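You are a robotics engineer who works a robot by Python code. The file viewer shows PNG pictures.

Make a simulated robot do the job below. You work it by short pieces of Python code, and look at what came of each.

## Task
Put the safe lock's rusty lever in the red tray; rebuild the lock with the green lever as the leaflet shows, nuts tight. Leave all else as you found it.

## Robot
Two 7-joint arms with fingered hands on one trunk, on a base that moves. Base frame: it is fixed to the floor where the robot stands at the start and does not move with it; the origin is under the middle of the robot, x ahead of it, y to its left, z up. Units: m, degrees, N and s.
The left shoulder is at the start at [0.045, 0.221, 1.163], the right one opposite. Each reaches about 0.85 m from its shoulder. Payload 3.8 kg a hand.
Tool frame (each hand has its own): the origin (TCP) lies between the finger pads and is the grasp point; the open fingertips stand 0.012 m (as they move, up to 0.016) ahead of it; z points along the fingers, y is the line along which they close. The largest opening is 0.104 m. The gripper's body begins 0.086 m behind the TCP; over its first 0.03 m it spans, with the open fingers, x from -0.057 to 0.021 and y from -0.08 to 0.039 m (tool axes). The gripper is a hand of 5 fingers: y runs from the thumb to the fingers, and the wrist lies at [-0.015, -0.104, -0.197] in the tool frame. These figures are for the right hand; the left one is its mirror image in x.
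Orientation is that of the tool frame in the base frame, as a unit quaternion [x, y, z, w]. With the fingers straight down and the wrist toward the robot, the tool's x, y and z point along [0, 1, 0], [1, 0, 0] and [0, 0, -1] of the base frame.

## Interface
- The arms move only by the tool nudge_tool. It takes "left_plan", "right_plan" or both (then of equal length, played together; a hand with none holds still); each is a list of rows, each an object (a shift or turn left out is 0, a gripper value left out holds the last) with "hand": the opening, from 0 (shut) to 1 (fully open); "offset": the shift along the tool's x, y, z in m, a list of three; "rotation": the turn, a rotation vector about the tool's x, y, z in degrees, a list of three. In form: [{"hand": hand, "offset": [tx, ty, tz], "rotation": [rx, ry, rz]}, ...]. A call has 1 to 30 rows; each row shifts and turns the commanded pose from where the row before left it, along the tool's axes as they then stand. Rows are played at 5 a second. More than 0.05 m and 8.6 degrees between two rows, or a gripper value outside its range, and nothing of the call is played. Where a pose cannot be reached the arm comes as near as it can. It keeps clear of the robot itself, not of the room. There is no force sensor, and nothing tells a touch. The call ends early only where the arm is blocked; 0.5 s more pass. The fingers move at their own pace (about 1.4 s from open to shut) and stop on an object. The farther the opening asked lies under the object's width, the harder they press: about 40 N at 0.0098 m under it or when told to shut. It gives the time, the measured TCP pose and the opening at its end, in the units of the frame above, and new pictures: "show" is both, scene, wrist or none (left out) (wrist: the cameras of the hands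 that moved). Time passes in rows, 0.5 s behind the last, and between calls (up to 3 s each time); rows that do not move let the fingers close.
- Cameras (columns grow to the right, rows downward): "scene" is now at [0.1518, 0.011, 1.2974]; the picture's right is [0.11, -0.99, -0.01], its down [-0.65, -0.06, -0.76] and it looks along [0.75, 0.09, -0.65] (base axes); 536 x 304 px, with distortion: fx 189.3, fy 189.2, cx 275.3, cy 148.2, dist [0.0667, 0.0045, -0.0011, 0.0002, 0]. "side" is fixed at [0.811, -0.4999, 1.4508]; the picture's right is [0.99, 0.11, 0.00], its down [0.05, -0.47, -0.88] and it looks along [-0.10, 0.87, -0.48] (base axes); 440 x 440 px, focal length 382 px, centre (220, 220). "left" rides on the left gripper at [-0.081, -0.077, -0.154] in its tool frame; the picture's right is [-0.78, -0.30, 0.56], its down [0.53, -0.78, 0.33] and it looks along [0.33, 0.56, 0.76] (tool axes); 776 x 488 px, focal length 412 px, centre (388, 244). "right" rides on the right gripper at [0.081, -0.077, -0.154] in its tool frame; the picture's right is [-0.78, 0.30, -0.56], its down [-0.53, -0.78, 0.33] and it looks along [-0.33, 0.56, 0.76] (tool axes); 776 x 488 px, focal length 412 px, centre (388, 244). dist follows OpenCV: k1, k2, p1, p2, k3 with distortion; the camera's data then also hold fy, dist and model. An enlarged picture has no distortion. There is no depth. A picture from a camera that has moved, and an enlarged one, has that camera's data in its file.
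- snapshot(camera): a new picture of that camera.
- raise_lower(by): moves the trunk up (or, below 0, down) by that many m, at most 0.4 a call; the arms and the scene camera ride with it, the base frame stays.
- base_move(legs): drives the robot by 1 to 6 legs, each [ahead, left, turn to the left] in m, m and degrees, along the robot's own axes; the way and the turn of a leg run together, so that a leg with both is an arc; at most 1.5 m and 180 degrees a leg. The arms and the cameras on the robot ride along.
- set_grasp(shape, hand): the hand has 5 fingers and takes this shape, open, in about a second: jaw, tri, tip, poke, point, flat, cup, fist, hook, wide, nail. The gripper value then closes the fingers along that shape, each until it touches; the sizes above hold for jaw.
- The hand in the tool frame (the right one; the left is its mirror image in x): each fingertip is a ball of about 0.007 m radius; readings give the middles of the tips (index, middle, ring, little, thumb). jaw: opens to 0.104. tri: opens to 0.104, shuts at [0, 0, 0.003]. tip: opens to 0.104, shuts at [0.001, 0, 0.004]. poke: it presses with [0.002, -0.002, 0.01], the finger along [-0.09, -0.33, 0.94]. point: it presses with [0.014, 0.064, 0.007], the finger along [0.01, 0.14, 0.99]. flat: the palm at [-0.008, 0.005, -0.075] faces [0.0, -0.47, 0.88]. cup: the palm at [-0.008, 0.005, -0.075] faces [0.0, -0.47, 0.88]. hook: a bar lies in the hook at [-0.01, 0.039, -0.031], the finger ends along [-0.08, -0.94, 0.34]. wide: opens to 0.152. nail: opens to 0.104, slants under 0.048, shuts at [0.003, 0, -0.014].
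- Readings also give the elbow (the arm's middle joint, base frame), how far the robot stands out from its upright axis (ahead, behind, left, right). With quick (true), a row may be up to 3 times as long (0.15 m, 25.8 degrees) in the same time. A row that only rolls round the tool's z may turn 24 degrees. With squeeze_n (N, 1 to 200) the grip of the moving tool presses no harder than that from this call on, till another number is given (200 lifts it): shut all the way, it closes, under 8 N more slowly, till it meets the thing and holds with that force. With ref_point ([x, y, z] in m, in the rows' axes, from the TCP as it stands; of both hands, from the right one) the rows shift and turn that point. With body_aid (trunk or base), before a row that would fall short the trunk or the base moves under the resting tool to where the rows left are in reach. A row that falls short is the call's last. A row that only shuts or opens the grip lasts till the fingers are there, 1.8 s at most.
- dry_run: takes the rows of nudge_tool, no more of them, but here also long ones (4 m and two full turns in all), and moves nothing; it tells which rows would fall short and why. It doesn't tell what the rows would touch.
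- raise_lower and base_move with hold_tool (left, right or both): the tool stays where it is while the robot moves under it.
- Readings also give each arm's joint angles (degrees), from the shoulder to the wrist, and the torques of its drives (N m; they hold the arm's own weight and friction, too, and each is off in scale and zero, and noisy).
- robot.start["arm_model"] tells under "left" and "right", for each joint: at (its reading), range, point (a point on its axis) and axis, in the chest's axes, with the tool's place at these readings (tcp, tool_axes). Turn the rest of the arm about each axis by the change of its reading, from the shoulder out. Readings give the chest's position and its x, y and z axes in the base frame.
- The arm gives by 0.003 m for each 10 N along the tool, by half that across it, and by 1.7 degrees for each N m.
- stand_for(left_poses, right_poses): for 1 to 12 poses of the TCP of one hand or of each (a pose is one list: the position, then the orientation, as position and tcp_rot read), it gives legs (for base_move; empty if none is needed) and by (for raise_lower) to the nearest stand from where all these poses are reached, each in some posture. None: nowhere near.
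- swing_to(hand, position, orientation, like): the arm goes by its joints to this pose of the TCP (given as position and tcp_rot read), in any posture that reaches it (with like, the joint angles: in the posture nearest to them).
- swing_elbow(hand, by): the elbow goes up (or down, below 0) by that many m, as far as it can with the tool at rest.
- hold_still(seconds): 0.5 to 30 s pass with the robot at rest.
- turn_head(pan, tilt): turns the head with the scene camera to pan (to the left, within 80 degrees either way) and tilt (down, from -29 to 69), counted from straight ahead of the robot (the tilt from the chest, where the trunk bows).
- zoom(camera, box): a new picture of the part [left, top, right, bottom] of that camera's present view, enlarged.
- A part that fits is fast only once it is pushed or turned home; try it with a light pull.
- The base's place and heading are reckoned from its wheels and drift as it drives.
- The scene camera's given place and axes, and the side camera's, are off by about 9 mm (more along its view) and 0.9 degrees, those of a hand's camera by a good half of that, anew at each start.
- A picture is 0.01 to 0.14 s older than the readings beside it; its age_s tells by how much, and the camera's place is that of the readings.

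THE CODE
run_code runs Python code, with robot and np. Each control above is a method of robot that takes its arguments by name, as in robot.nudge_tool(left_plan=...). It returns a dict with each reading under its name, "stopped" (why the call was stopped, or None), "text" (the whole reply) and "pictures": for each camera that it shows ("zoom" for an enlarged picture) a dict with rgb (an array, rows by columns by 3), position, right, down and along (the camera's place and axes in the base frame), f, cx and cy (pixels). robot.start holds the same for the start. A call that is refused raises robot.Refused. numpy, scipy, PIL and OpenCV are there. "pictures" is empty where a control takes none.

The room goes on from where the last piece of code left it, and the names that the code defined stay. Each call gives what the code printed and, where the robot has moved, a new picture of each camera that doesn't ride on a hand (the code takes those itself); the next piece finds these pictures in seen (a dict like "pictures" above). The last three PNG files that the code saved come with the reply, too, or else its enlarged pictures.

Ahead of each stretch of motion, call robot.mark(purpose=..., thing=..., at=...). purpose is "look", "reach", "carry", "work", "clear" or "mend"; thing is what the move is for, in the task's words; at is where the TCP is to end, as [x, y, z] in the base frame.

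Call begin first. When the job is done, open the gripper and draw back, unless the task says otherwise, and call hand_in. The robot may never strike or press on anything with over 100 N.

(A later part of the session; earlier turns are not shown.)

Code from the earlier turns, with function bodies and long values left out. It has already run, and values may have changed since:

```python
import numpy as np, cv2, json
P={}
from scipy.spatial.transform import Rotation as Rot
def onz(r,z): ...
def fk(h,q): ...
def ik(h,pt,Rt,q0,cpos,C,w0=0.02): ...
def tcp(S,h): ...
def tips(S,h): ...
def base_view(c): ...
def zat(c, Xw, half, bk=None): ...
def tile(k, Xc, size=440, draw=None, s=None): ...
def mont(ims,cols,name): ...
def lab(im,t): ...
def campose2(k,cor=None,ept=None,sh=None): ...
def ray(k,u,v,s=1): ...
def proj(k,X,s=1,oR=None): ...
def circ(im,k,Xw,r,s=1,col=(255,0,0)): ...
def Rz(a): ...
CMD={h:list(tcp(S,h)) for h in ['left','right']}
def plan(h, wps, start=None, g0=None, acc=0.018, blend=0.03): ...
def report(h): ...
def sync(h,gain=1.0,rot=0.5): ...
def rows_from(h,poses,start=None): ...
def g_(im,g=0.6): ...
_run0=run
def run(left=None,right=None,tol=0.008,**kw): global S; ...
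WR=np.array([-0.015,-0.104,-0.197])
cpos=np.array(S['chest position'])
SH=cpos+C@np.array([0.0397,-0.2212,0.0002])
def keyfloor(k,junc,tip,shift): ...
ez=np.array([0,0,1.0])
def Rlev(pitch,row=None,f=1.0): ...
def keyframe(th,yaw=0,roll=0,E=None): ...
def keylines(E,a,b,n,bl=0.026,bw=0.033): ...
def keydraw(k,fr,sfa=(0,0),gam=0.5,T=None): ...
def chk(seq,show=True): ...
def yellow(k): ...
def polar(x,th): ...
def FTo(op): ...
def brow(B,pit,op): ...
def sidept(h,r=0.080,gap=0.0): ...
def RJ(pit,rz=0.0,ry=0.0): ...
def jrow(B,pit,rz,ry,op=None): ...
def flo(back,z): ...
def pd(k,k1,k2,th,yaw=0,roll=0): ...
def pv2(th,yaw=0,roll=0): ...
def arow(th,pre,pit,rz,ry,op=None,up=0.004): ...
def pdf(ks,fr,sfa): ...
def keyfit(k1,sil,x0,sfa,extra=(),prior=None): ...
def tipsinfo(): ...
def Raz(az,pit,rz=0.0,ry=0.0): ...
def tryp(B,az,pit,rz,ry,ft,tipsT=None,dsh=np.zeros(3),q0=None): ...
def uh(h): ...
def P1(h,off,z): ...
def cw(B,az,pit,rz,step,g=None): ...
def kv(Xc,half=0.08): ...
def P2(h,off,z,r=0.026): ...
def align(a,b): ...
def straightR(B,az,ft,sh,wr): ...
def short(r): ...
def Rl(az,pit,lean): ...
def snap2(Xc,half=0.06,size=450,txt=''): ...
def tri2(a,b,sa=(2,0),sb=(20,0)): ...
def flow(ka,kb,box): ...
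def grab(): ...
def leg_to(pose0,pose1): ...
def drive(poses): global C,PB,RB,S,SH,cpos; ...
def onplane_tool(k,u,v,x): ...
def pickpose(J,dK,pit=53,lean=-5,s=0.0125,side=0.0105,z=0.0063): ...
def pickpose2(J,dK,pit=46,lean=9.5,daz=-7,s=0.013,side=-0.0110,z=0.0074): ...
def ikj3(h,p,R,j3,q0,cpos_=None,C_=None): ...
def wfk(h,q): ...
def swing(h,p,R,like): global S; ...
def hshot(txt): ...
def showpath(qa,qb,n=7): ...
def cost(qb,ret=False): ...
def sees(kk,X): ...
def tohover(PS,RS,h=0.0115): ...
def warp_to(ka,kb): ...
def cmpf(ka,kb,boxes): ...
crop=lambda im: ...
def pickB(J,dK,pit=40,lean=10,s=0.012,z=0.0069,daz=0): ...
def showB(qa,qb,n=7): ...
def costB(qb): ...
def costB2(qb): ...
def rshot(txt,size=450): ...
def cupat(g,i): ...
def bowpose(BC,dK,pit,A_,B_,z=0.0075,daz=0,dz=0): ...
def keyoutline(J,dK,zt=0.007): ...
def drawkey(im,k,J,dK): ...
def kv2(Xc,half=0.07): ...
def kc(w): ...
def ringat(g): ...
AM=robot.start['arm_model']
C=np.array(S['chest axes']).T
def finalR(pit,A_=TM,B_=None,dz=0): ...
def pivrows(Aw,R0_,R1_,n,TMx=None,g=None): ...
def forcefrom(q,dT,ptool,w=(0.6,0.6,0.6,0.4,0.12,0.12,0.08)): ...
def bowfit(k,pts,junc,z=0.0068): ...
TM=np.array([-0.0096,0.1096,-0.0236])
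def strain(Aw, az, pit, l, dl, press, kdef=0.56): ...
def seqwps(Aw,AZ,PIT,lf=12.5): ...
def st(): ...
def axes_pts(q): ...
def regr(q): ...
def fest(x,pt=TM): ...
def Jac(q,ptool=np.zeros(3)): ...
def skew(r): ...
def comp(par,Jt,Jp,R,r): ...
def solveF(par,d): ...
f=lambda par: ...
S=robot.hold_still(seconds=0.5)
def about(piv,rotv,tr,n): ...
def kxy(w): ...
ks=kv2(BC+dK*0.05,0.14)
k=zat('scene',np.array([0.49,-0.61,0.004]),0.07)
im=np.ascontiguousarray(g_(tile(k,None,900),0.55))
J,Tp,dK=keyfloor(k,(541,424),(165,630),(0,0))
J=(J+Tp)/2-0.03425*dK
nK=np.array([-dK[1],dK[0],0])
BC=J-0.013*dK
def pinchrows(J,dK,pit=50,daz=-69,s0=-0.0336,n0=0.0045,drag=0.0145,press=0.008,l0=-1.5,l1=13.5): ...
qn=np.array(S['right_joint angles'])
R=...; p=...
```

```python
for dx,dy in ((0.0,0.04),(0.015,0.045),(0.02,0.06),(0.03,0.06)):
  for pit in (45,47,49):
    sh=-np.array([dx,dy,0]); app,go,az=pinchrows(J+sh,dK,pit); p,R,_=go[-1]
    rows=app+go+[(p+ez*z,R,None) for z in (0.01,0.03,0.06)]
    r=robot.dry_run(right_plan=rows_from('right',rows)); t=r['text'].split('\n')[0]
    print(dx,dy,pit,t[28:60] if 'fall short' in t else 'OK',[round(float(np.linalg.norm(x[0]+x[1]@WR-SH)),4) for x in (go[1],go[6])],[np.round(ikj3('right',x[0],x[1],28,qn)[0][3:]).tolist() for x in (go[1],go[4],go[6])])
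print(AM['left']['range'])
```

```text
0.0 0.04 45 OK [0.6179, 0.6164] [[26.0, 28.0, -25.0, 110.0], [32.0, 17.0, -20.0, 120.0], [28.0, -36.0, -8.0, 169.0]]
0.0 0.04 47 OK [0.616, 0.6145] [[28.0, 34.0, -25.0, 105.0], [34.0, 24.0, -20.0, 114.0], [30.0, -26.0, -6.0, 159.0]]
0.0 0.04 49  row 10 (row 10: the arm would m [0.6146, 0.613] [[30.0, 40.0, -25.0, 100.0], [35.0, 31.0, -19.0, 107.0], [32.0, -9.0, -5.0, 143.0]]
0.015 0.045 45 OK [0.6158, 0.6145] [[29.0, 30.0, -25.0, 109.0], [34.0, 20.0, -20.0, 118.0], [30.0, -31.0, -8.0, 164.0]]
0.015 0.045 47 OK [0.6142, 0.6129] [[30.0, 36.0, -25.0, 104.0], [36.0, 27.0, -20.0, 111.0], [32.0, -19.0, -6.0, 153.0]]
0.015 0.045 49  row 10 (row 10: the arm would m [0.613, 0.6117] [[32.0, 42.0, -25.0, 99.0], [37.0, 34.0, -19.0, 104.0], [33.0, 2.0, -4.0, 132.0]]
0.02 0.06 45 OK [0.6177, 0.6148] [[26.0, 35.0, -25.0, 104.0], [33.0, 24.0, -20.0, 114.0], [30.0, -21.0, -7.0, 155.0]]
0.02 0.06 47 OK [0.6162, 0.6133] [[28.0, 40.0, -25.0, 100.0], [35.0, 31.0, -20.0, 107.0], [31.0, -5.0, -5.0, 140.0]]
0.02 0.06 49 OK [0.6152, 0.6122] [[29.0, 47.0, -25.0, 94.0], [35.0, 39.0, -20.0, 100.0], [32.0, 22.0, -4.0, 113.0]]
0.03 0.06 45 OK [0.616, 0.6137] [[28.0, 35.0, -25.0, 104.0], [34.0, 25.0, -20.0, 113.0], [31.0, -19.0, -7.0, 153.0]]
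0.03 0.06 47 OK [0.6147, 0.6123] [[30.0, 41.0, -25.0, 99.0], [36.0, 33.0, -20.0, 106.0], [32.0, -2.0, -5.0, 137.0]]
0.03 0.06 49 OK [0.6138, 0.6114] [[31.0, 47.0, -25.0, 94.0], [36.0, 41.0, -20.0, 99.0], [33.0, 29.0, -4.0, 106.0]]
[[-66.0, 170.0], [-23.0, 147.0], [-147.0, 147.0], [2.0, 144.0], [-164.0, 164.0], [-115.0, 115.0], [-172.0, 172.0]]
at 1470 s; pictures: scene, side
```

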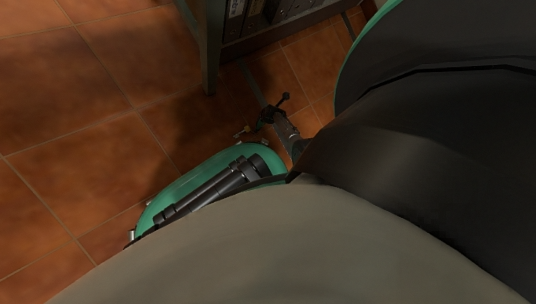

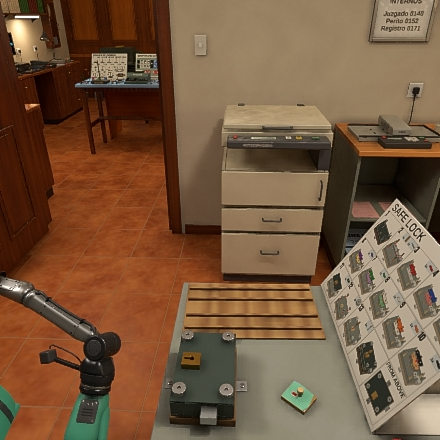

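```python
DB=np.array([0.025,0.06,0]); cp2=cpos+DB
app,go,az=pinchrows(J,dK,48); pE,RE,_=go[-1]; pE=pE+ez*0.003
KE=np.array([dK,nK,ez]).T; JE=J+0.0015*dK
RrelR=KE.T@RE; prelR=KE.T@(pE-JE)            # right tool in the key frame
RrelL=np.array([np.cross([0,0,-1.],[0,1.,0]),[0,0,-1.],[0,1.,0]]).T; prelL=np.array([-0.013,-0.0115,0.0])
def keyR(aK,roll): return Rz(aK)@Rot.from_rotvec([-np.radians(roll),0,0]).as_matrix()
WL=WR*np.array([-1,1,1]); CAMR=np.array([0.081,-0.077,-0.154]); CAML=CAMR*np.array([-1,1,1])
def iks(h,p,R,seeds):
    out=[]
    for q0 in seeds:
        q,e=ik(h,p,R,np.array(q0,float),cp2,C,0.01)
        if e<0.5 and not any(np.abs(q-o).max()<25 for o in out): out.append(q)
    return out
def wfk2(h,q):
    p,R,pts=fk(h,q); return cp2+C@p,C@R,[cp2+C@x for x in pts]
seedsL=[[40,10,-20,70,a_,b_,c_] for a_,b_,c_ in ((0,0,0),(90,30,0),(-90,30,0),(0,-40,90),(0,-40,-90),(90,-30,-90),(-90,-30,90))]
for Hh in ((0.55,-0.53,0.36),(0.57,-0.48,0.33)):
  for aK,roll in ((150,0),(150,25),(165,25),(150,50),(140,90),(160,90)):
    K=keyR(aK,roll); Jh=np.array(Hh); pR,RR=Jh+K@prelR,K@RrelR; pL,RL=Jh+K@prelL,K@RrelL
    ang=np.degrees(np.linalg.norm(Rot.from_matrix(RR@RE.T).as_rotvec()))
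    qR=iks('right',pR,RR,[[20,20,-20,80,10,-30,70]]); qL=iks('left',pL,RL,seedsL)
    print(Hh,aK,roll,'turn',round(ang),'Rwrist',np.round(pR+RR@WR,2),'Rcam',np.round(pR+RR@CAMR,2),'Lwrist',np.round(pL+RL@WL,2),'Lcam',np.round(pL+RL@CAML,2))
    print('     R',[np.round(q).astype(int).tolist() for q in qR],'L',[np.round(q).astype(int).tolist() for q in qL][:3])
```

```text
(0.55, -0.53, 0.36) 150 0 turn 57 Rwrist [ 0.51 -0.53  0.63] Rcam [ 0.61 -0.53  0.6 ] Lwrist [ 0.65 -0.35  0.46] Lcam [ 0.71 -0.43  0.44]
     R [] L [[34, -15, -37, 60, 45, -76, 78], [58, 0, -80, 60, 88, -54, 88], [50, -2, -67, 60, -105, 61, -93]]
(0.55, -0.53, 0.36) 150 25 turn 62 Rwrist [ 0.45 -0.62  0.6 ] Rcam [ 0.56 -0.62  0.6 ] Lwrist [ 0.62 -0.4   0.54] Lcam [ 0.69 -0.48  0.5 ]
     R [[-40, 11, 18, 136, 64, -43, 78]] L [[27, -18, -44, 76, 13, -82, 95], [61, -1, -84, 76, -127, 64, -56]]
(0.55, -0.53, 0.36) 165 25 turn 76 Rwrist [ 0.48 -0.65  0.6 ] Rcam [ 0.58 -0.61  0.6 ] Lwrist [ 0.59 -0.39  0.54] Lcam [ 0.67 -0.44  0.5 ]
     R [[-35, 14, 22, 133, 70, -57, 66]] L [[16, -19, -40, 84, 3, -77, 103], [54, 4, -82, 84, -139, 62, -38]]
(0.55, -0.53, 0.36) 150 50 turn 74 Rwrist [ 0.41 -0.7   0.52] Rcam [ 0.52 -0.7   0.54] Lwrist [ 0.58 -0.48  0.59] Lcam [ 0.66 -0.54  0.54]
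     R [[-38, 16, 21, 114, 121, -51, 32]] L [[31, -21, -59, 74, -8, -91, 113], [68, -13, -96, 74, -140, 81, -35]]
(0.55, -0.53, 0.36) 140 90 turn 99 Rwrist [ 0.35 -0.71  0.34] Rcam [ 0.44 -0.75  0.39] Lwrist [ 0.48 -0.61  0.57] Lcam [ 0.57 -0.65  0.53]
     R [[-6, 41, -35, 63, 19, 95, 160]] L []
(0.55, -0.53, 0.36) 160 90 turn 108 Rwrist [ 0.42 -0.77  0.34] Rcam [ 0.52 -0.78  0.39] Lwrist [ 0.51 -0.63  0.57] Lcam [ 0.61 -0.63  0.53]
     R [[-1, 18, 18, 54, 136, -108, 16]] L []
(0.57, -0.48, 0.33) 150 0 turn 57 Rwrist [ 0.53 -0.48  0.6 ] Rcam [ 0.63 -0.48  0.57] Lwrist [ 0.67 -0.3   0.43] Lcam [ 0.73 -0.38  0.41]
     R [[-18, -4, -6, 134, 0, -69, 105]] L [[36, -15, -26, 54, 42, -80, 68], [56, 2, -75, 54, 90, -58, 78], [52, 1, -66, 54, -98, 62, -102]]
(0.57, -0.48, 0.33) 150 25 turn 62 Rwrist [ 0.47 -0.57  0.57] Rcam [ 0.58 -0.57  0.57] Lwrist [ 0.64 -0.35  0.51] Lcam [ 0.71 -0.43  0.47]
     R [[-32, 16, 5, 131, 48, -38, 92]] L [[28, -14, -37, 75, 15, -82, 88], [59, 5, -81, 75, -125, 62, -64]]
(0.57, -0.48, 0.33) 165 25 turn 76 Rwrist [ 0.5  -0.6   0.57] Rcam [ 0.6  -0.56  0.57] Lwrist [ 0.61 -0.34  0.51] Lcam [ 0.69 -0.39  0.47]
     R [[-28, 23, 7, 129, 59, -46, 79]] L [[19, -14, -35, 83, 10, -76, 98], [53, 10, -78, 83, -136, 59, -47]]
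(0.57, -0.48, 0.33) 150 50 turn 74 Rwrist [ 0.43 -0.65  0.49] Rcam [ 0.54 -0.65  0.51] Lwrist [ 0.6  -0.43  0.56] Lcam [ 0.68 -0.49  0.51]
     R [[-29, 6, 17, 112, 107, -52, 36]] L [[24, -20, -47, 77, -16, -86, 101], [68, -4, -95, 77, -140, 78, -39]]
(0.57, -0.48, 0.33) 140 90 turn 99 Rwrist [ 0.37 -0.66  0.31] Rcam [ 0.46 -0.7   0.36] Lwrist [ 0.5  -0.56  0.54] Lcam [ 0.59 -0.6   0.5 ]
     R [[1, 34, -38, 57, 16, 91, 159]] L []
(0.57, -0.48, 0.33) 160 90 turn 108 Rwrist [ 0.44 -0.72  0.31] Rcam [ 0.54 -0.73  0.36] Lwrist [ 0.53 -0.58  0.54] Lcam [ 0.63 -0.58  0.5 ]
     R [[13, 40, -48, 49, 7, 97, 169]] L []
at 1470 s; pictures: none, as the robot has not moved
```

```python
from scipy.optimize import minimize
SHL=cp2+C@np.array([0.0397,0.2212,0.0002]); SHR=cp2+C@np.array([0.0397,-0.2212,0.0002]); print(SHL,SHR)
res=[]
def legd(w): return np.hypot(max(0.706-w[0],0,w[0]-0.748),max(-0.587-w[1],0,w[1]+0.545))
for x in (0.55,0.59,0.63):
 for y in (-0.38,-0.44,-0.50):
  for z in (0.22,0.27):
   for aK in (135,155,175):
    for roll in (15,35,55):
        K=keyR(aK,roll); Jh=np.array([x,y,z]); pR,RR=Jh+K@prelR,K@RrelR; pL,RL=Jh+K@prelL,K@RrelL
        wR,wL=pR+RR@WR,pL+RL@WL; dR,dL=np.linalg.norm(wR-SHR),np.linalg.norm(wL-SHL)
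        if dL>0.585 or dR>0.58: continue
        if min(legd(pR+RR@CAMR),legd(pL+RL@CAML),legd(wR),legd(wL))<0.09: continue
        ang=np.degrees(np.linalg.norm(Rot.from_matrix(RR@RE.T).as_rotvec())); nrow=max(ang/8.3,np.linalg.norm(pR-pE)/0.047)
        qR,eR=ik('right',pR,RR,np.array([0,25,-20,100,30,-30,90.]),cp2,C,0.03); qL,eL=ik('left',pL,RL,np.array([45,15,-70,70,60,-55,80.]),cp2,C,0.03)
        if eR>0.5 or eL>0.5: continue
        res.append((nrow,x,y,z,aK,roll,np.round(qR).astype(int).tolist(),np.round(qL).astype(int).tolist(),np.round(wL,2).tolist(),np.round(wR,2).tolist()))
res.sort(key=lambda r:r[0]); print(len(res))
for r in res[:28]: print(round(r[0],1),*r[1:])
```

```text
[ 0.3521 -0.0899  0.8691] [ 0.41   -0.5285  0.8691]
64
7.6 0.55 -0.38 0.22 135 35 [-19, 13, -19, 101, 41, 1, 101] [52, 6, -76, 62, 45, -61, 92] [0.63, -0.3, 0.42] [0.4, -0.47, 0.43]
7.6 0.55 -0.44 0.27 135 35 [-29, 23, -12, 114, 45, -1, 104] [53, 1, -77, 67, 42, -68, 100] [0.63, -0.36, 0.47] [0.4, -0.53, 0.48]
7.6 0.59 -0.38 0.22 135 35 [-15, 11, -16, 100, 41, -5, 100] [56, 1, -75, 52, 49, -60, 86] [0.67, -0.3, 0.42] [0.44, -0.47, 0.43]
7.6 0.59 -0.44 0.27 135 35 [-24, 20, -10, 114, 46, -8, 103] [58, -3, -76, 58, 46, -67, 95] [0.67, -0.36, 0.47] [0.44, -0.53, 0.48]
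7.7 0.55 -0.5 0.27 155 15 [-26, 23, -2, 122, 33, -37, 103] [47, -3, -68, 55, 58, -53, 95] [0.62, -0.34, 0.42] [0.48, -0.56, 0.53]
7.8 0.55 -0.44 0.27 155 15 [-22, 14, -9, 123, 20, -41, 106] [45, 8, -67, 66, 61, -55, 94] [0.62, -0.28, 0.42] [0.48, -0.5, 0.53]
7.8 0.59 -0.44 0.27 155 15 [-15, 15, -9, 120, 22, -46, 108] [50, 3, -65, 57, 64, -56, 89] [0.66, -0.28, 0.42] [0.52, -0.5, 0.53]
7.9 0.55 -0.38 0.22 155 15 [-15, 4, -15, 109, 12, -37, 105] [45, 9, -64, 55, 68, -52, 78] [0.62, -0.22, 0.37] [0.48, -0.44, 0.48]
8.2 0.55 -0.38 0.22 135 55 [-7, 28, -38, 81, 29, 39, 131] [49, 4, -82, 70, 18, -70, 113] [0.57, -0.35, 0.45] [0.36, -0.52, 0.36]
8.2 0.55 -0.38 0.27 135 55 [-15, 32, -34, 96, 33, 34, 126] [50, 8, -81, 83, 19, -79, 114] [0.57, -0.35, 0.5] [0.36, -0.52, 0.41]
8.2 0.55 -0.44 0.22 135 55 [-8, 34, -37, 80, 28, 44, 137] [51, -8, -86, 57, 20, -68, 115] [0.57, -0.41, 0.45] [0.36, -0.58, 0.36]
8.2 0.55 -0.44 0.27 135 55 [-18, 39, -31, 95, 32, 39, 133] [52, -3, -84, 72, 19, -78, 117] [0.57, -0.41, 0.5] [0.36, -0.58, 0.41]
8.2 0.59 -0.38 0.22 135 55 [-3, 29, -38, 82, 30, 35, 132] [54, 1, -82, 63, 23, -68, 109] [0.61, -0.35, 0.45] [0.4, -0.52, 0.36]
8.2 0.59 -0.38 0.27 135 55 [-11, 32, -33, 96, 35, 29, 126] [54, 6, -80, 77, 23, -77, 111] [0.61, -0.35, 0.5] [0.4, -0.52, 0.41]
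8.2 0.63 -0.38 0.22 135 55 [2, 29, -38, 81, 32, 32, 134] [58, -3, -82, 54, 28, -65, 105] [0.65, -0.35, 0.45] [0.44, -0.52, 0.36]
8.2 0.63 -0.38 0.27 135 55 [-6, 33, -33, 96, 37, 26, 128] [59, 3, -80, 69, 27, -75, 108] [0.65, -0.35, 0.5] [0.44, -0.52, 0.41]
8.4 0.55 -0.38 0.27 135 35 [-28, 9, -15, 113, 38, -6, 99] [52, 12, -75, 76, 43, -69, 98] [0.63, -0.3, 0.47] [0.4, -0.47, 0.48]
8.4 0.59 -0.38 0.27 135 35 [-23, 6, -12, 113, 36, -13, 100] [56, 8, -74, 68, 47, -69, 93] [0.67, -0.3, 0.47] [0.44, -0.47, 0.48]
8.5 0.55 -0.38 0.22 155 35 [-16, 18, -15, 101, 81, -19, 55] [44, 11, -70, 71, 36, -58, 111] [0.6, -0.28, 0.42] [0.45, -0.52, 0.43]
8.5 0.55 -0.38 0.27 155 35 [-18, 34, -23, 114, 48, -9, 100] [43, 16, -69, 84, 35, -66, 115] [0.6, -0.28, 0.47] [0.45, -0.52, 0.48]
8.5 0.55 -0.44 0.22 155 35 [-4, 50, -40, 101, 43, 9, 121] [45, 1, -73, 61, 34, -57, 114] [0.6, -0.34, 0.42] [0.45, -0.58, 0.43]
8.5 0.55 -0.44 0.27 155 35 [-17, 51, -27, 113, 49, 3, 113] [45, 6, -71, 76, 32, -66, 119] [0.6, -0.34, 0.47] [0.45, -0.58, 0.48]
8.5 0.55 -0.5 0.27 155 35 [-18, 64, -29, 110, 44, 14, 127] [47, -5, -74, 65, 31, -64, 121] [0.6, -0.4, 0.47] [0.45, -0.64, 0.48]
8.5 0.59 -0.38 0.22 155 35 [-1, 37, -35, 100, 52, -4, 105] [49, 8, -70, 63, 41, -57, 107] [0.64, -0.28, 0.42] [0.49, -0.52, 0.43]
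8.5 0.59 -0.38 0.27 155 35 [-13, 32, -21, 112, 51, -15, 98] [48, 13, -68, 78, 39, -66, 112] [0.64, -0.28, 0.47] [0.49, -0.52, 0.48]
8.5 0.59 -0.44 0.22 155 35 [-14, 15, -2, 99, 84, -32, 52] [51, -3, -73, 53, 40, -55, 110] [0.64, -0.34, 0.42] [0.49, -0.58, 0.43]
8.5 0.59 -0.44 0.27 155 35 [-20, 25, -5, 112, 79, -26, 66] [50, 3, -71, 69, 37, -65, 115] [0.64, -0.34, 0.47] [0.49, -0.58, 0.48]
8.5 0.55 -0.38 0.27 135 15 [-26, -17, -11, 119, -2, -36, 110] [53, 7, -68, 58, 68, -68, 73] [0.67, -0.26, 0.42] [0.46, -0.41, 0.53]
at 1470 s; pictures: none, as the robot has not moved
```

```python
def handover(Jh,aK,roll):
    K=keyR(aK,roll); Jh=np.array(Jh); return K,(Jh+K@prelR,K@RrelR),(Jh+K@prelL,K@RrelL)
def liftrows(p0,R0_,p1,R1_,n=9):
    f0=p0+R0_@TM; f1=p1+R1_@TM; rv_=Rot.from_matrix(R1_@R0_.T).as_rotvec(); out=[]
    for i in range(1,n+1):
        t=i/n; fz=np.interp(t,[0,1/n,2/n,1-1/n,1],[0,0.04,0.16,0.94,1]); fr=np.interp(t,[0,1/n,2/n,1],[0,0,0.08,1]); fh=np.interp(t,[0,1/n,2/n,0.5,1-1/n,1],[0,0,0.03,0.36,0.92,1])
        R=Rot.from_rotvec(rv_*fr).as_matrix()@R0_; f=f0+(f1-f0)*np.array([fh,fh,fz]); out.append((f-R@TM,R,None))
    return out
for Jh,aK,roll in (((0.60,-0.40,0.23),155,25),((0.60,-0.44,0.25),150,25),((0.58,-0.46,0.27),155,20),((0.61,-0.40,0.22),145,45)):
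    K,(pR,RR),(pL,RL)=handover(Jh,aK,roll)
    app,go,az=pinchrows(J-DB,dK,48); lf=liftrows(go[-1][0],go[-1][1],pR-DB,RR,10)
    rw=rows_from('right',app+go+lf); r=robot.dry_run(right_plan=rw); t=r['text'].split('\n')[0]
    print(Jh,aK,roll,'R:',t[28:150] if 'fall short' in t else 'OK','max step',round(max(np.linalg.norm(x['offset']) for x in rw[-10:]),3),round(max(np.linalg.norm(x['rotation']) for x in rw[-10:]),1))
    r=robot.dry_run(left_plan=rows_from('left',[(pL-DB,RL,None)])); print('   L:',r['text'].split('\n')[0][:260])
    print('   ',np.round(ik('left',pL,RL,np.array([45,15,-70,70,60,-55,80.]),cp2,C,0.03)[0]))
```

```text
(0.6, -0.4, 0.23) 155 25 R: OK max step 0.047 7.6
   L: left hand would fall short: row 1 (row 1: joint 4 at its end (1 is at the shoulder); short by 0.578 m and 145.0 degrees; another posture of the arm reaches the last pose; with body_aid the robot looks for a place from which the rows are in reach)
    [ 51.   5. -68.  55.  56. -54.  94.]
(0.6, -0.44, 0.25) 150 25 R: OK max step 0.044 7.1
   L: left hand would fall short: row 1 (row 1: joint 4 at its end (1 is at the shoulder); short by 0.59 m and 141.0 degrees; another posture of the arm reaches the last pose; with body_aid the robot looks for a place from which the rows are in reach)
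    [ 54.  -1. -70.  51.  55. -58.  93.]
(0.58, -0.46, 0.27) 155 20 R: OK max step 0.044 7.5
   L: left hand would fall short: row 1 (row 1: joint 4 at its end (1 is at the shoulder); short by 0.586 m and 145.0 degrees; another posture of the arm reaches the last pose; with body_aid the robot looks for a place from which the rows are in reach)
    [ 49.   2. -68.  60.  55. -56.  99.]
(0.61, -0.4, 0.22) 145 45 R: OK max step 0.044 7.8
   L: left hand would fall short: row 1 (row 1: joint 4 at its end (1 is at the shoulder); short by 0.593 m and 137.0 degrees; another posture of the arm reaches the last pose; with body_aid the robot looks for a place from which the rows are in reach)
    [ 55.  -1. -77.  55.  34. -62. 107.]
at 1470 s; pictures: scene, side
```

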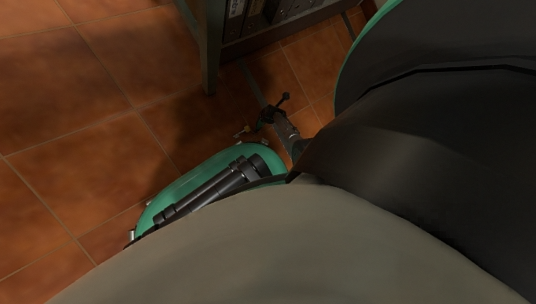

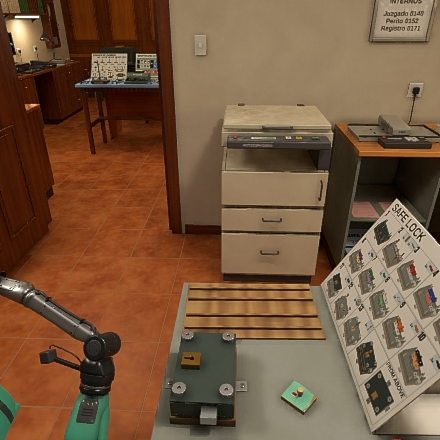

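```python
JH,AK,ROLL=np.array([0.595,-0.41,0.24]),155,25
K,(pR,RR),(pL,RL)=handover(JH,AK,ROLL)
pLw=pL-RL[:,2]*0.045
HPL=np.array([[0,0.04,0.01],[0,-0.04,0.01],[0.05,0.03,-0.06],[0,0.07,-0.06],[0,-0.07,-0.1],CAML,CAML+[-0.025,0,0],CAML+[0,-0.025,-0.02],WL,WL+[0,-0.05,0],WL+[0,0,-0.05],WL+[0.05,0,0],WL-[0.05,0,0]])
qL0=np.array(S['left_joint angles'])
def tabx(y): return 0.635-0.06*y
for seed in ([48,10,-68,65,56,-56,94],[48,10,-68,65,-124,56,-86],[60,20,-100,65,90,-40,80],[30,-5,-30,65,30,-75,85]):
    q,e=ik('left',pLw-DB,RL,np.array(seed,float),cpos,C,0.03); print(np.round(q),round(e,2))
    for t in np.linspace(0,1,11):
        p,R,pts=wfk('left',qL0+(q-qL0)*t); Wp=np.vstack([HPL@R.T+p,pts[3]+[0.05,0,0],(pts[3]+pts[5])/2+[0.05,0,0]])
        m=(Wp[:,2]>0.66)&(Wp[:,2]<0.95); cl=min([tabx(w[1])-w[0] for w in Wp[m]]+[1])
        print('   ',round(t,1),np.round(p,2),'wrist',np.round(pts[5],2),'elb',np.round(pts[3],2),'clear',round(cl,3))
    if seed[4]==-124: break
```

```text
[ 51.  12. -66.  65.  57. -59.  96.] 0.0
    0.0 [ 0.48 -0.09  0.68] wrist [0.51 0.02 0.87] elb [0.21 0.1  0.95] clear 0.071
    0.1 [ 0.51 -0.08  0.65] wrist [0.55 0.03 0.84] elb [0.25 0.13 0.92] clear 0.034
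    0.2 [ 0.54 -0.08  0.62] wrist [0.59 0.03 0.81] elb [0.29 0.14 0.89] clear 0.003
    0.3 [ 0.58 -0.09  0.58] wrist [0.62 0.03 0.76] elb [0.33 0.14 0.85] clear -0.022
    0.4 [ 0.6  -0.11  0.53] wrist [0.65 0.01 0.71] elb [0.36 0.13 0.8 ] clear -0.05
    0.5 [ 0.62 -0.14  0.48] wrist [ 0.67 -0.02  0.66] elb [0.39 0.11 0.76] clear -0.072
    0.6 [ 0.64 -0.19  0.43] wrist [ 0.69 -0.06  0.6 ] elb [0.41 0.09 0.72] clear 0.033
    0.7 [ 0.64 -0.24  0.38] wrist [ 0.69 -0.11  0.55] elb [0.43 0.05 0.68] clear 0.153
    0.8 [ 0.64 -0.3   0.33] wrist [ 0.69 -0.16  0.51] elb [0.44 0.   0.64] clear 1
    0.9 [ 0.63 -0.36  0.29] wrist [ 0.67 -0.23  0.47] elb [ 0.44 -0.05  0.62] clear 1
    1.0 [ 0.6  -0.43  0.26] wrist [ 0.65 -0.3   0.44] elb [ 0.44 -0.1   0.6 ] clear 1
[  51.   12.  -66.   65. -123.   59.  -84.] 0.0
    0.0 [ 0.48 -0.09  0.68] wrist [0.51 0.02 0.87] elb [0.21 0.1  0.95] clear 0.071
    0.1 [ 0.58 -0.03  0.63] wrist [0.55 0.03 0.84] elb [0.25 0.13 0.92] clear 0.014
    0.2 [0.69 0.02 0.61] wrist [0.59 0.03 0.81] elb [0.29 0.14 0.89] clear -0.07
    0.3 [0.78 0.03 0.61] wrist [0.62 0.03 0.76] elb [0.33 0.14 0.85] clear -0.064
    0.4 [ 0.85 -0.01  0.61] wrist [0.65 0.01 0.71] elb [0.36 0.13 0.8 ] clear -0.113
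    0.5 [ 0.88 -0.08  0.6 ] wrist [ 0.67 -0.02  0.66] elb [0.39 0.11 0.76] clear -0.036
    0.6 [ 0.88 -0.17  0.57] wrist [ 0.69 -0.06  0.6 ] elb [0.41 0.09 0.72] clear 0.033
    0.7 [ 0.83 -0.28  0.51] wrist [ 0.69 -0.11  0.55] elb [0.43 0.05 0.68] clear 0.153
    0.8 [ 0.76 -0.36  0.43] wrist [ 0.69 -0.16  0.51] elb [0.44 0.   0.64] clear 1
    0.9 [ 0.68 -0.41  0.34] wrist [ 0.67 -0.23  0.47] elb [ 0.44 -0.05  0.62] clear 1
    1.0 [ 0.6  -0.43  0.26] wrist [ 0.65 -0.3   0.44] elb [ 0.44 -0.1   0.6 ] clear 1
at 1470 s; pictures: none, as the robot has not moved
```

```python
sync('left',1,1); p0,R0=CMD['left']; print(np.round(p0,3),np.degrees(np.linalg.norm(Rot.from_matrix(RL@R0.T).as_rotvec())))
Rm=Rot.from_rotvec(Rot.from_matrix(RL@R0.T).as_rotvec()*0.4).as_matrix()@R0
for mid in ((0.53,-0.14,0.42),(0.55,-0.2,0.42),(0.54,-0.08,0.40)):
    rows=plan('left',[(np.array(mid),Rm,None,0.045),(pLw-DB,RL,None,0.045)],blend=0.08)
    r=robot.dry_run(left_plan=rows_from('left',rows)); print(mid,len(rows),r['text'].split('\n')[0][:250])
    cl=[]
    for p,R,g in rows:
        Wp=HPL@R.T+p; m=(Wp[:,2]>0.64)&(Wp[:,2]<0.95); cl.append(min([tabx(w[1])-w[0] for w in Wp[m]]+[1]))
    print('   clear',np.round(min(cl),3))
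print(r['text'])
```

```text
[ 0.477 -0.09   0.681] 148.0649761544035
(0.53, -0.14, 0.42) 21 every row is in reach
   clear 0.024
(0.55, -0.2, 0.42) 21 every row is in reach
   clear 0.01
(0.54, -0.08, 0.4) 21 every row is in reach
   clear 0.021
every row is in reach
left fingertips at the last pose, as now bent (base frame): [[0.615, -0.425, 0.232], [0.599, -0.417, 0.232], [0.6, -0.377, 0.293], [0.592, -0.367, 0.297], [0.595, -0.445, 0.292]]
at 1470 s; pictures: scene, side
```

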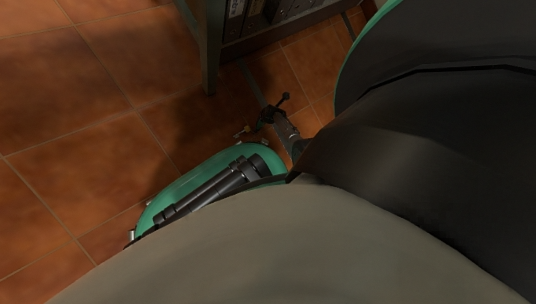

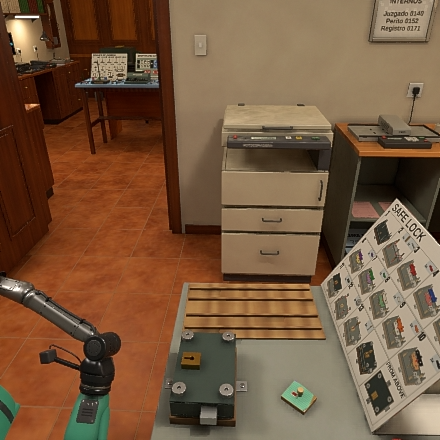

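```python
best=None
for mid in ((0.49,-0.12,0.42),(0.51,-0.12,0.40),(0.52,-0.15,0.38),(0.50,-0.17,0.42)):
  for fr in (0.2,0.3,0.4):
    Rm=Rot.from_rotvec(Rot.from_matrix(RL@R0.T).as_rotvec()*fr).as_matrix()@R0
    rows=plan('left',[(np.array(mid),Rm,None,0.045),(pLw-DB,RL,0.045,0.045)],blend=0.08); cl=[]
    for p,R,g in rows:
        Wp=HPL@R.T+p; m=(Wp[:,2]>0.64)&(Wp[:,2]<0.95); cl.append(min([tabx(w[1])-w[0] for w in Wp[m]]+[1]))
    ok=short(robot.dry_run(left_plan=rows_from('left',rows)))
    print(mid,fr,len(rows),ok,round(min(cl),3))
    if ok=='OK' and (best is None or min(cl)>best[0]): best=(min(cl),rows)
assert best[0]>0.035
robot.mark(purpose='mend',thing='key',at=[float(x) for x in pLw])
run(left=best[1]); print(S['left_elbow'],S['stands out'])
```

```text
(0.49, -0.12, 0.42) 0.2 23 OK 0.063
(0.49, -0.12, 0.42) 0.3 21 OK 0.066
(0.49, -0.12, 0.42) 0.4 21 OK 0.06
(0.51, -0.12, 0.4) 0.2 23 OK 0.05
(0.51, -0.12, 0.4) 0.3 22 OK 0.053
(0.51, -0.12, 0.4) 0.4 21 OK 0.049
(0.52, -0.15, 0.38) 0.2 24 OK 0.047
(0.52, -0.15, 0.38) 0.3 22 OK 0.049
(0.52, -0.15, 0.38) 0.4 21 OK 0.051
(0.5, -0.17, 0.42) 0.2 23 OK 0.059
(0.5, -0.17, 0.42) 0.3 21 OK 0.061
(0.5, -0.17, 0.42) 0.4 21 OK 0.053
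left t=1475.0 cmd=[ 0.6034 -0.4291  0.2639] err_mm=[-2.  -0.4 -1.2] err_deg=[ 0.27  0.34 -0.18] w=0.0469 q=[55.8, 13.0, -74.1, 65.3, 62.1, -55.7, 99.1] tq=[9.81, -1.38, 4.12, 5.6, 0.34, 0.23, 0.21] stopped=None
[0.4515, -0.0951, 0.6091] [0.506, 0.353, 0.335, 0.403]
at 1475 s; pictures: scene, side
```

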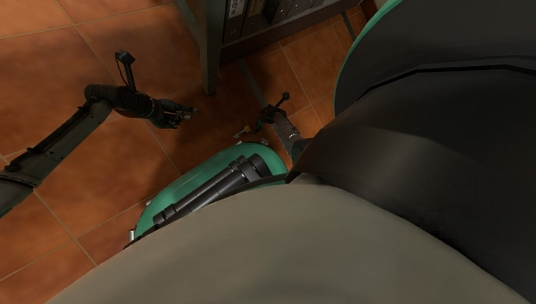

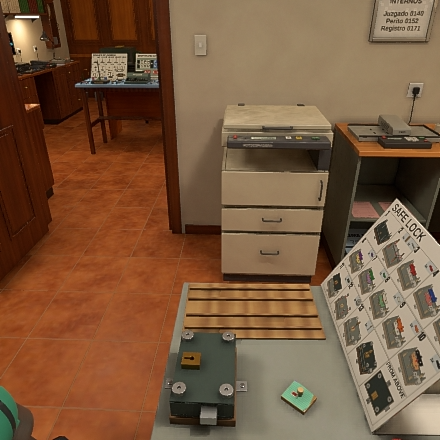

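```python
app,go,az=pinchrows(J,dK,48)
robot.mark(purpose='mend',thing='key',at=[float(x) for x in go[0][0]])
bx,by,bh=S['robot x, y, heading']
drive([[bx+0.002,by+0.06,bh],[bx+0.025,by+0.06,bh]]); report('right'); st()
ks=kv2(BC+dK*0.02); print(ks)
```

```text
[[0.0098, 0.0592, 0.0], [0.0228, -0.003, 0.0]] None [0.2295, -0.3304, 7.5] [0.506, 0.358, 0.353, 0.402] 1477.7
right t=1477.7 cmd=[ 0.5803 -0.6104  0.0845] err_mm=[0. 0. 0.] err_deg=[0. 0. 0.] w=0.0584 q=[15.4, 0.5, 24.3, 47.9, 28.9, -28.8, 116.7] tq=[0.26, 3.29, 1.73, 3.88, -0.04, 0.12, 0.08] stopped=None
tool mid [-0.0093, 0.1102, -0.025] ring [-0.0391, 0.1001, -0.028] sp 31.6 | mid (-11.0, -1.7, 20.0) ring (18.5, 4.1, 29.7) | lean -0.3 pitch 47.6
['s1636', 'r1638']
at 1478 s; pictures: scene, side, a.png
```

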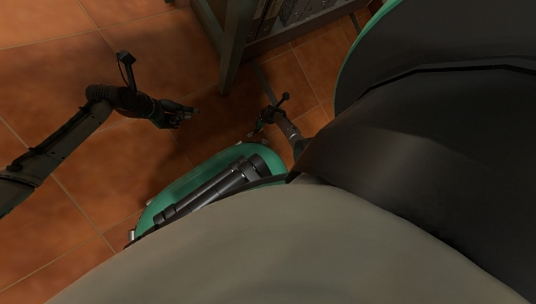

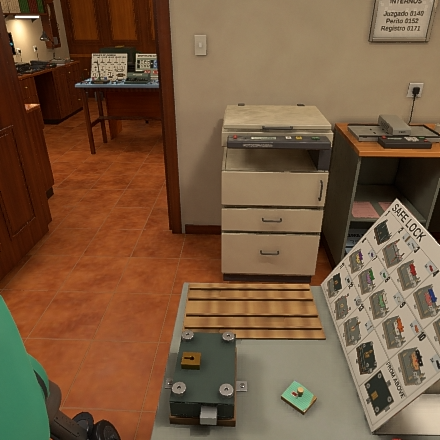

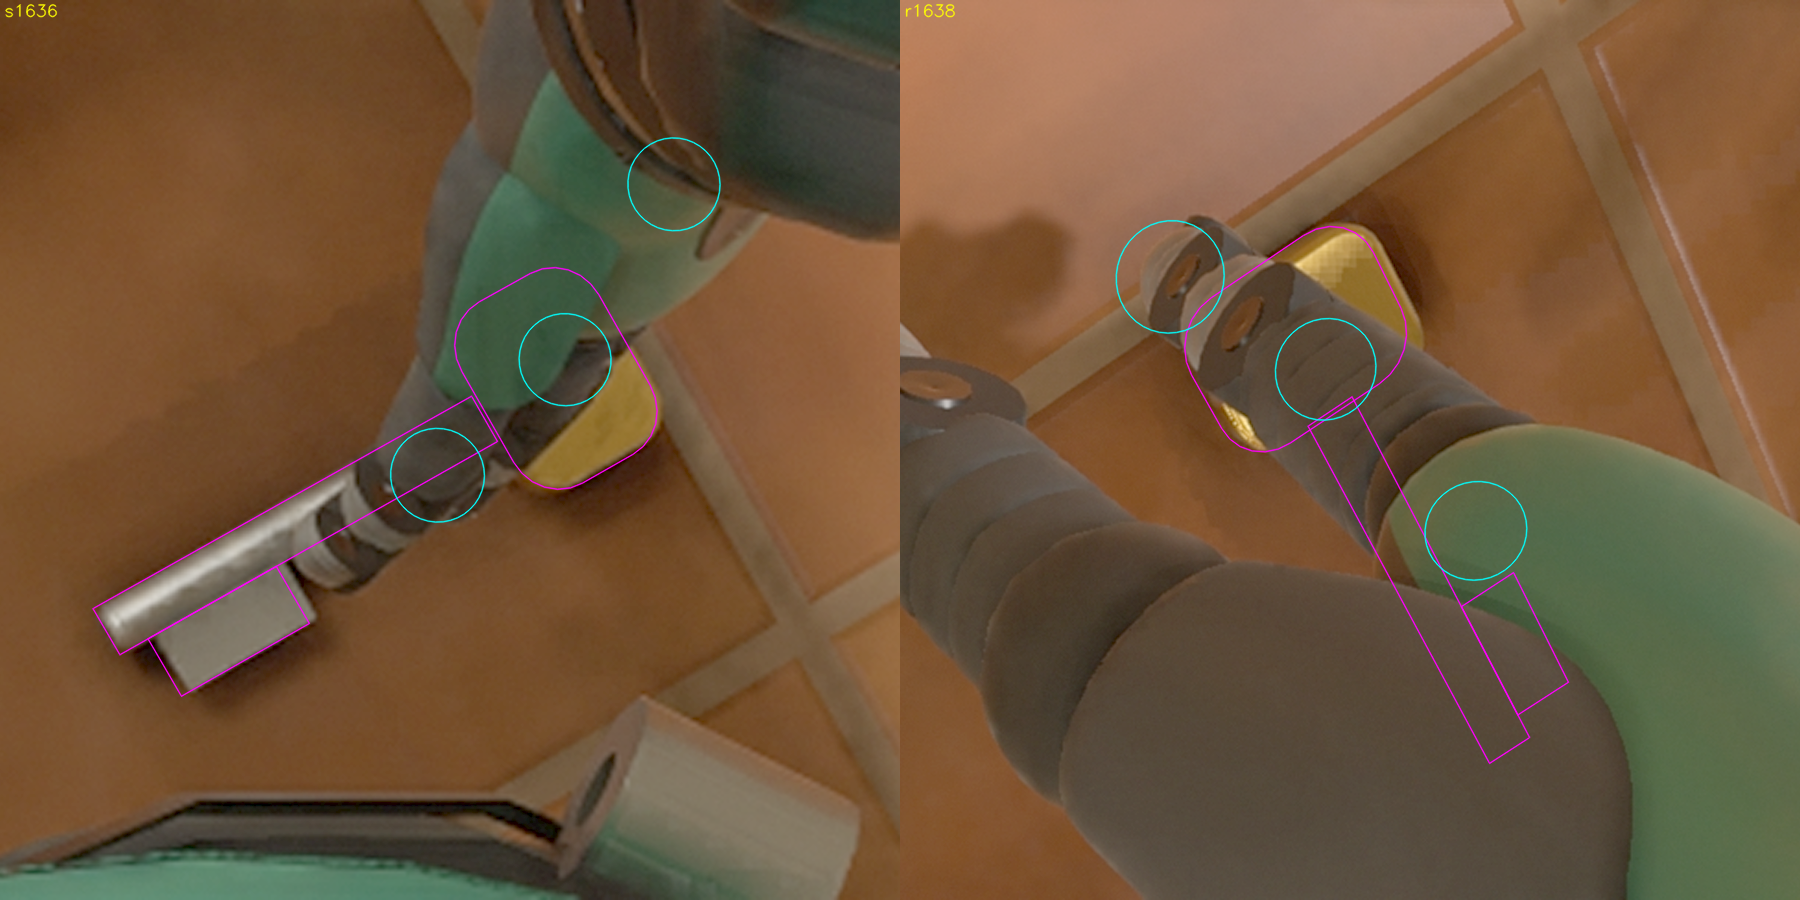

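```python
J=J-0.0008*dK; BC=J-0.013*dK
app,go,az=pinchrows(J,dK,48)
pE,RE,_=go[-1]; pE=pE+ez*0.003; KE=np.array([dK,nK,ez]).T; JE=J+0.0015*dK; RrelR=KE.T@RE; prelR=KE.T@(pE-JE)
pw,Rw=CMD['left']; JH=JH+(pw-pLw)
K,(pR,RR),(pL,RL)=handover(JH,AK,ROLL); print(JH,np.round((pL-RL[:,2]*0.045-pw)*1000,1))
lf=liftrows(go[-1][0],go[-1][1],pR,RR,10)
rr=app[1:]+go+lf; ll=[(pw,Rw,None)]*len(rr)
ll+=[(pw+(pL-pw)*f,RL,None) for f in (0.4,0.8,1.0)]+[(pL,RL,0.0)]; rr+=[rr[-1]]*4
r=robot.dry_run(left_plan=rows_from('left',ll),right_plan=rows_from('right',rr)); print(r['text'])
for w in rr[:0]: pass
print('key path',[np.round(p+R@TM,2).tolist() for p,R,g in lf]); print('cam',[np.round(p+R@CAMR,2).tolist() for p,R,g in lf])
```

```text
[ 0.591  -0.4127  0.2383] [0. 0. 0.]
every row is in reach
left fingertips at the last pose, as now bent (base frame): [[0.62, -0.404, 0.215], [0.604, -0.397, 0.215], [0.605, -0.355, 0.273], [0.597, -0.345, 0.277], [0.601, -0.423, 0.27]]
right fingertips at the last pose, as now bent (base frame): [[0.639, -0.437, 0.26], [0.617, -0.432, 0.239], [0.587, -0.426, 0.239], [0.553, -0.424, 0.254], [0.653, -0.428, 0.327]]
key path [[0.49, -0.66, 0.01], [0.49, -0.65, 0.04], [0.5, -0.63, 0.07], [0.52, -0.6, 0.09], [0.53, -0.58, 0.12], [0.55, -0.55, 0.15], [0.57, -0.51, 0.17], [0.59, -0.48, 0.2], [0.61, -0.45, 0.22], [0.62, -0.43, 0.24]]
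cam [[0.53, -0.68, 0.25], [0.52, -0.67, 0.28], [0.53, -0.65, 0.31], [0.54, -0.63, 0.34], [0.55, -0.61, 0.36], [0.56, -0.59, 0.39], [0.57, -0.56, 0.41], [0.59, -0.54, 0.44], [0.6, -0.51, 0.46], [0.61, -0.5, 0.47]]
at 1478 s; pictures: scene, side
```

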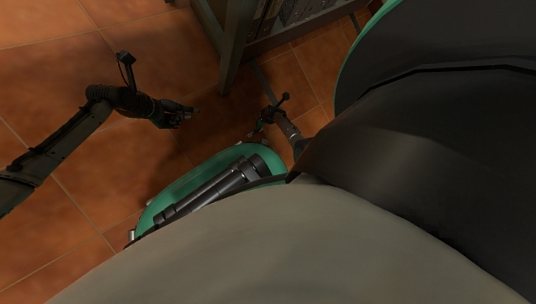

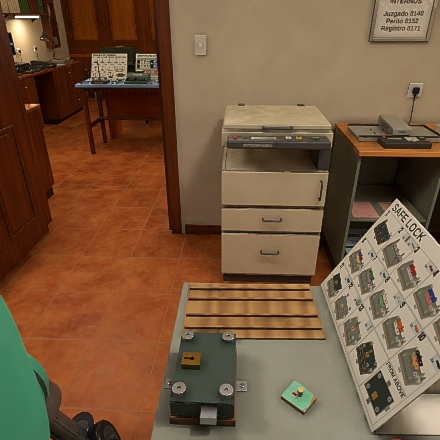

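```python
kl=base_view('left'); ksn=base_view('scene')
def keypath(lf):
    out=[]
    for p,R,g in lf:
        Kk=R@RrelR.T; Jk=p-Kk@prelR; out.append((Jk,Kk))
    return out
iml=cv2.resize(np.ascontiguousarray(g_(np.asarray(P[kl]['rgb']).astype(np.uint8),0.5)),None,fx=1.6,fy=1.6)
for Jk,Kk in keypath(lf):
    uv=proj(kl,np.array([Jk-0.025*Kk[:,0],Jk+0.0685*Kk[:,0]]),1.6); cv2.line(iml,tuple(np.round(uv[0]).astype(int)),tuple(np.round(uv[1]).astype(int)),(255,0,255),1)
k=zat('scene',np.array([0.5,-0.42,0.1]),0.22); im=np.ascontiguousarray(g_(tile(k,None,780),0.55)); lab(im,k)
for Jk,Kk in keypath(lf):
    uv=proj(k,np.array([Jk-0.025*Kk[:,0],Jk+0.0685*Kk[:,0]])); cv2.line(im,tuple(np.round(uv[0]).astype(int)),tuple(np.round(uv[1]).astype(int)),(255,0,255),1)
cv2.imwrite('a.png',np.hstack([iml[:780],im])[:,:,::-1]); print(campose2(k)[0],campose2(kl)[0])
```

```text
[ 0.4671 -0.3419  0.9467] [ 0.7419 -0.311   0.3951]
at 1478 s; pictures: none, as the robot has not moved
```

View /tmp/a.png

```text
The path /tmp/a.png does not exist. Please provide a valid path.
```

```python
import os; print(os.getcwd(), iml.shape, im.shape)
from PIL import Image
Image.fromarray(np.hstack([iml[:780],im]).astype(np.uint8)).save('b.png')
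```

```text
/workdir/runs/start0 (781, 1242, 3) (780, 780, 3)
at 1478 s; pictures: none, as the robot has not moved
```

View /workdir/runs/start0/b.png

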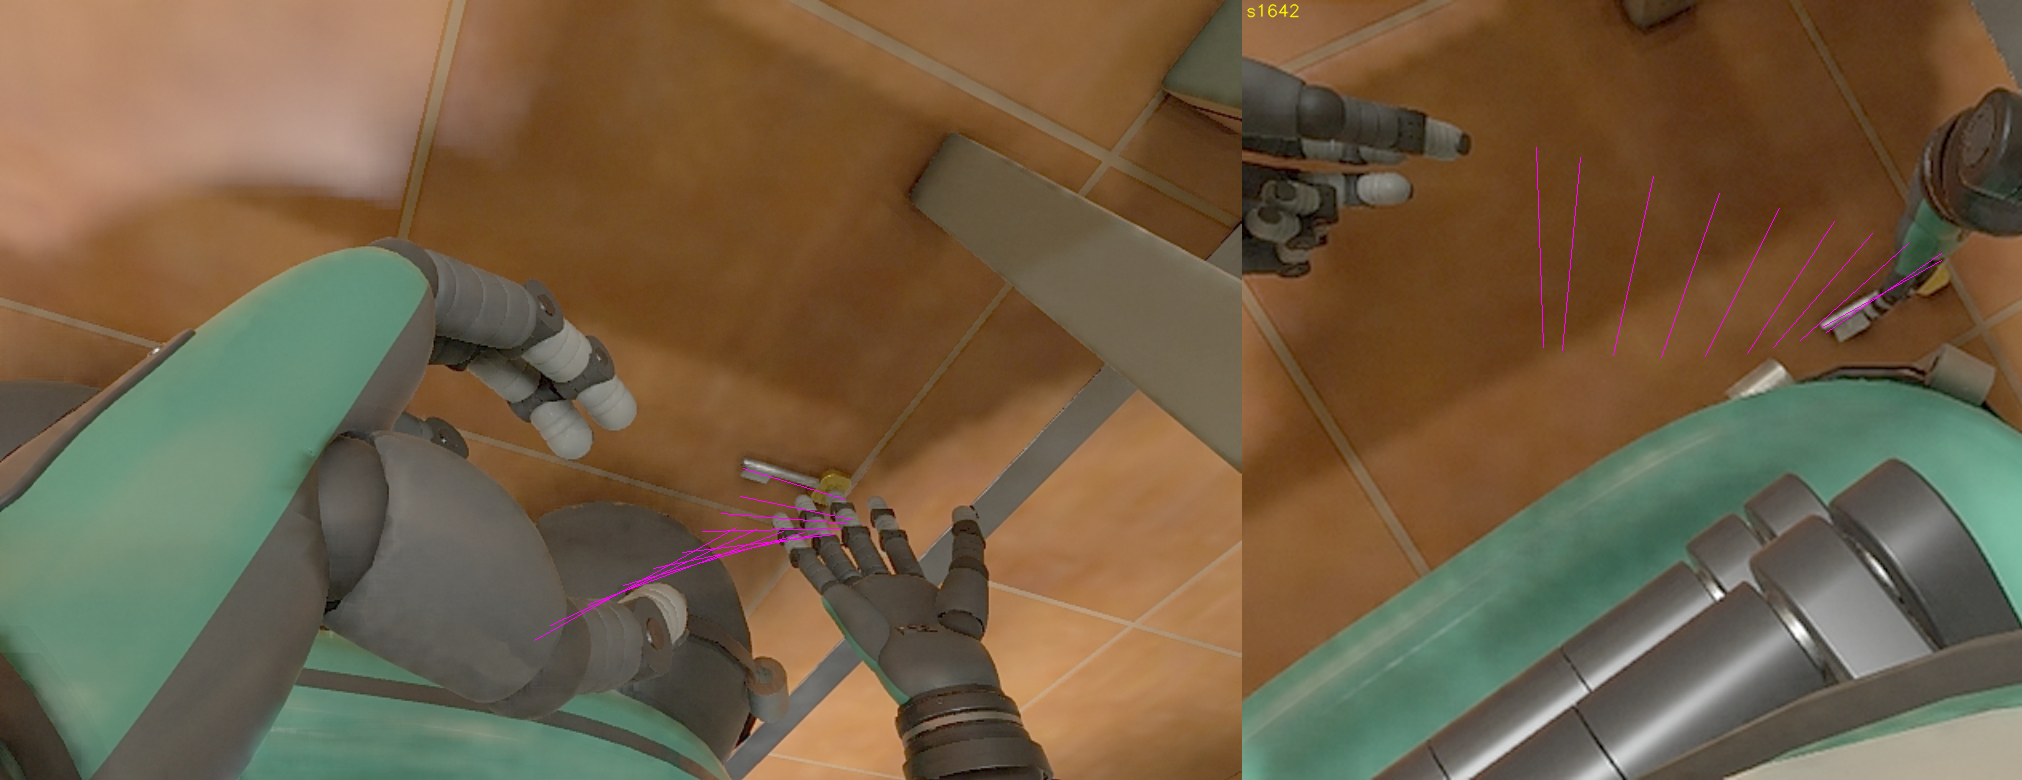

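```python
rows=plan('right',[(app[0][0],app[0][1],None,0.012),(app[2][0],app[2][1],None,0.005)],blend=0.003)
print([kc(p+R@TM) for p,R,g in rows])
_run0(right=rows); st()
def kv3(Xc,half=0.07,cams=('scene','left')):
    T=tips(S,'right'); ims=[]; ks=[]
    for c in cams:
        kk=zat(c,Xc,half); im=np.ascontiguousarray(g_(tile(kk,None,900),0.55)); lab(im,kk); drawkey(im,kk,J,dK)
        for i in (1,2): circ(im,kk,T[i],0.007,1,(0,255,255))
        ims.append(im); ks.append(kk)
    mont(ims,2,'a.png'); return ks
ks=kv3(BC+dK*0.02); print(ks)
```

```text
[(-19.0, -0.0, 19.4), (-28.7, 3.0, 19.3), (-33.4, 4.4, 17.6), (-33.6, 4.5, 13.5), (-33.6, 4.5, 9.3)]
right t=1479.0 cmd=[ 0.5737 -0.6346  0.0747] err_mm=[-0.3  2.  -0.1] err_deg=[-0.01 -0.3   0.09] w=0.0584 q=[18.6, 5.3, 24.0, 38.5, 41.8, -27.3, 104.4] tq=[0.27, 3.72, 1.86, 3.65, -0.15, -0.04, 0.06] stopped=None
tool mid [-0.0093, 0.1102, -0.025] ring [-0.0391, 0.1001, -0.028] sp 31.6 | mid (-32.6, 5.6, 9.2) ring (-3.4, 12.0, 19.5) | lean -1.4 pitch 48.3
['s1644', 'l1646']
at 1479 s; pictures: scene, side, a.png
```

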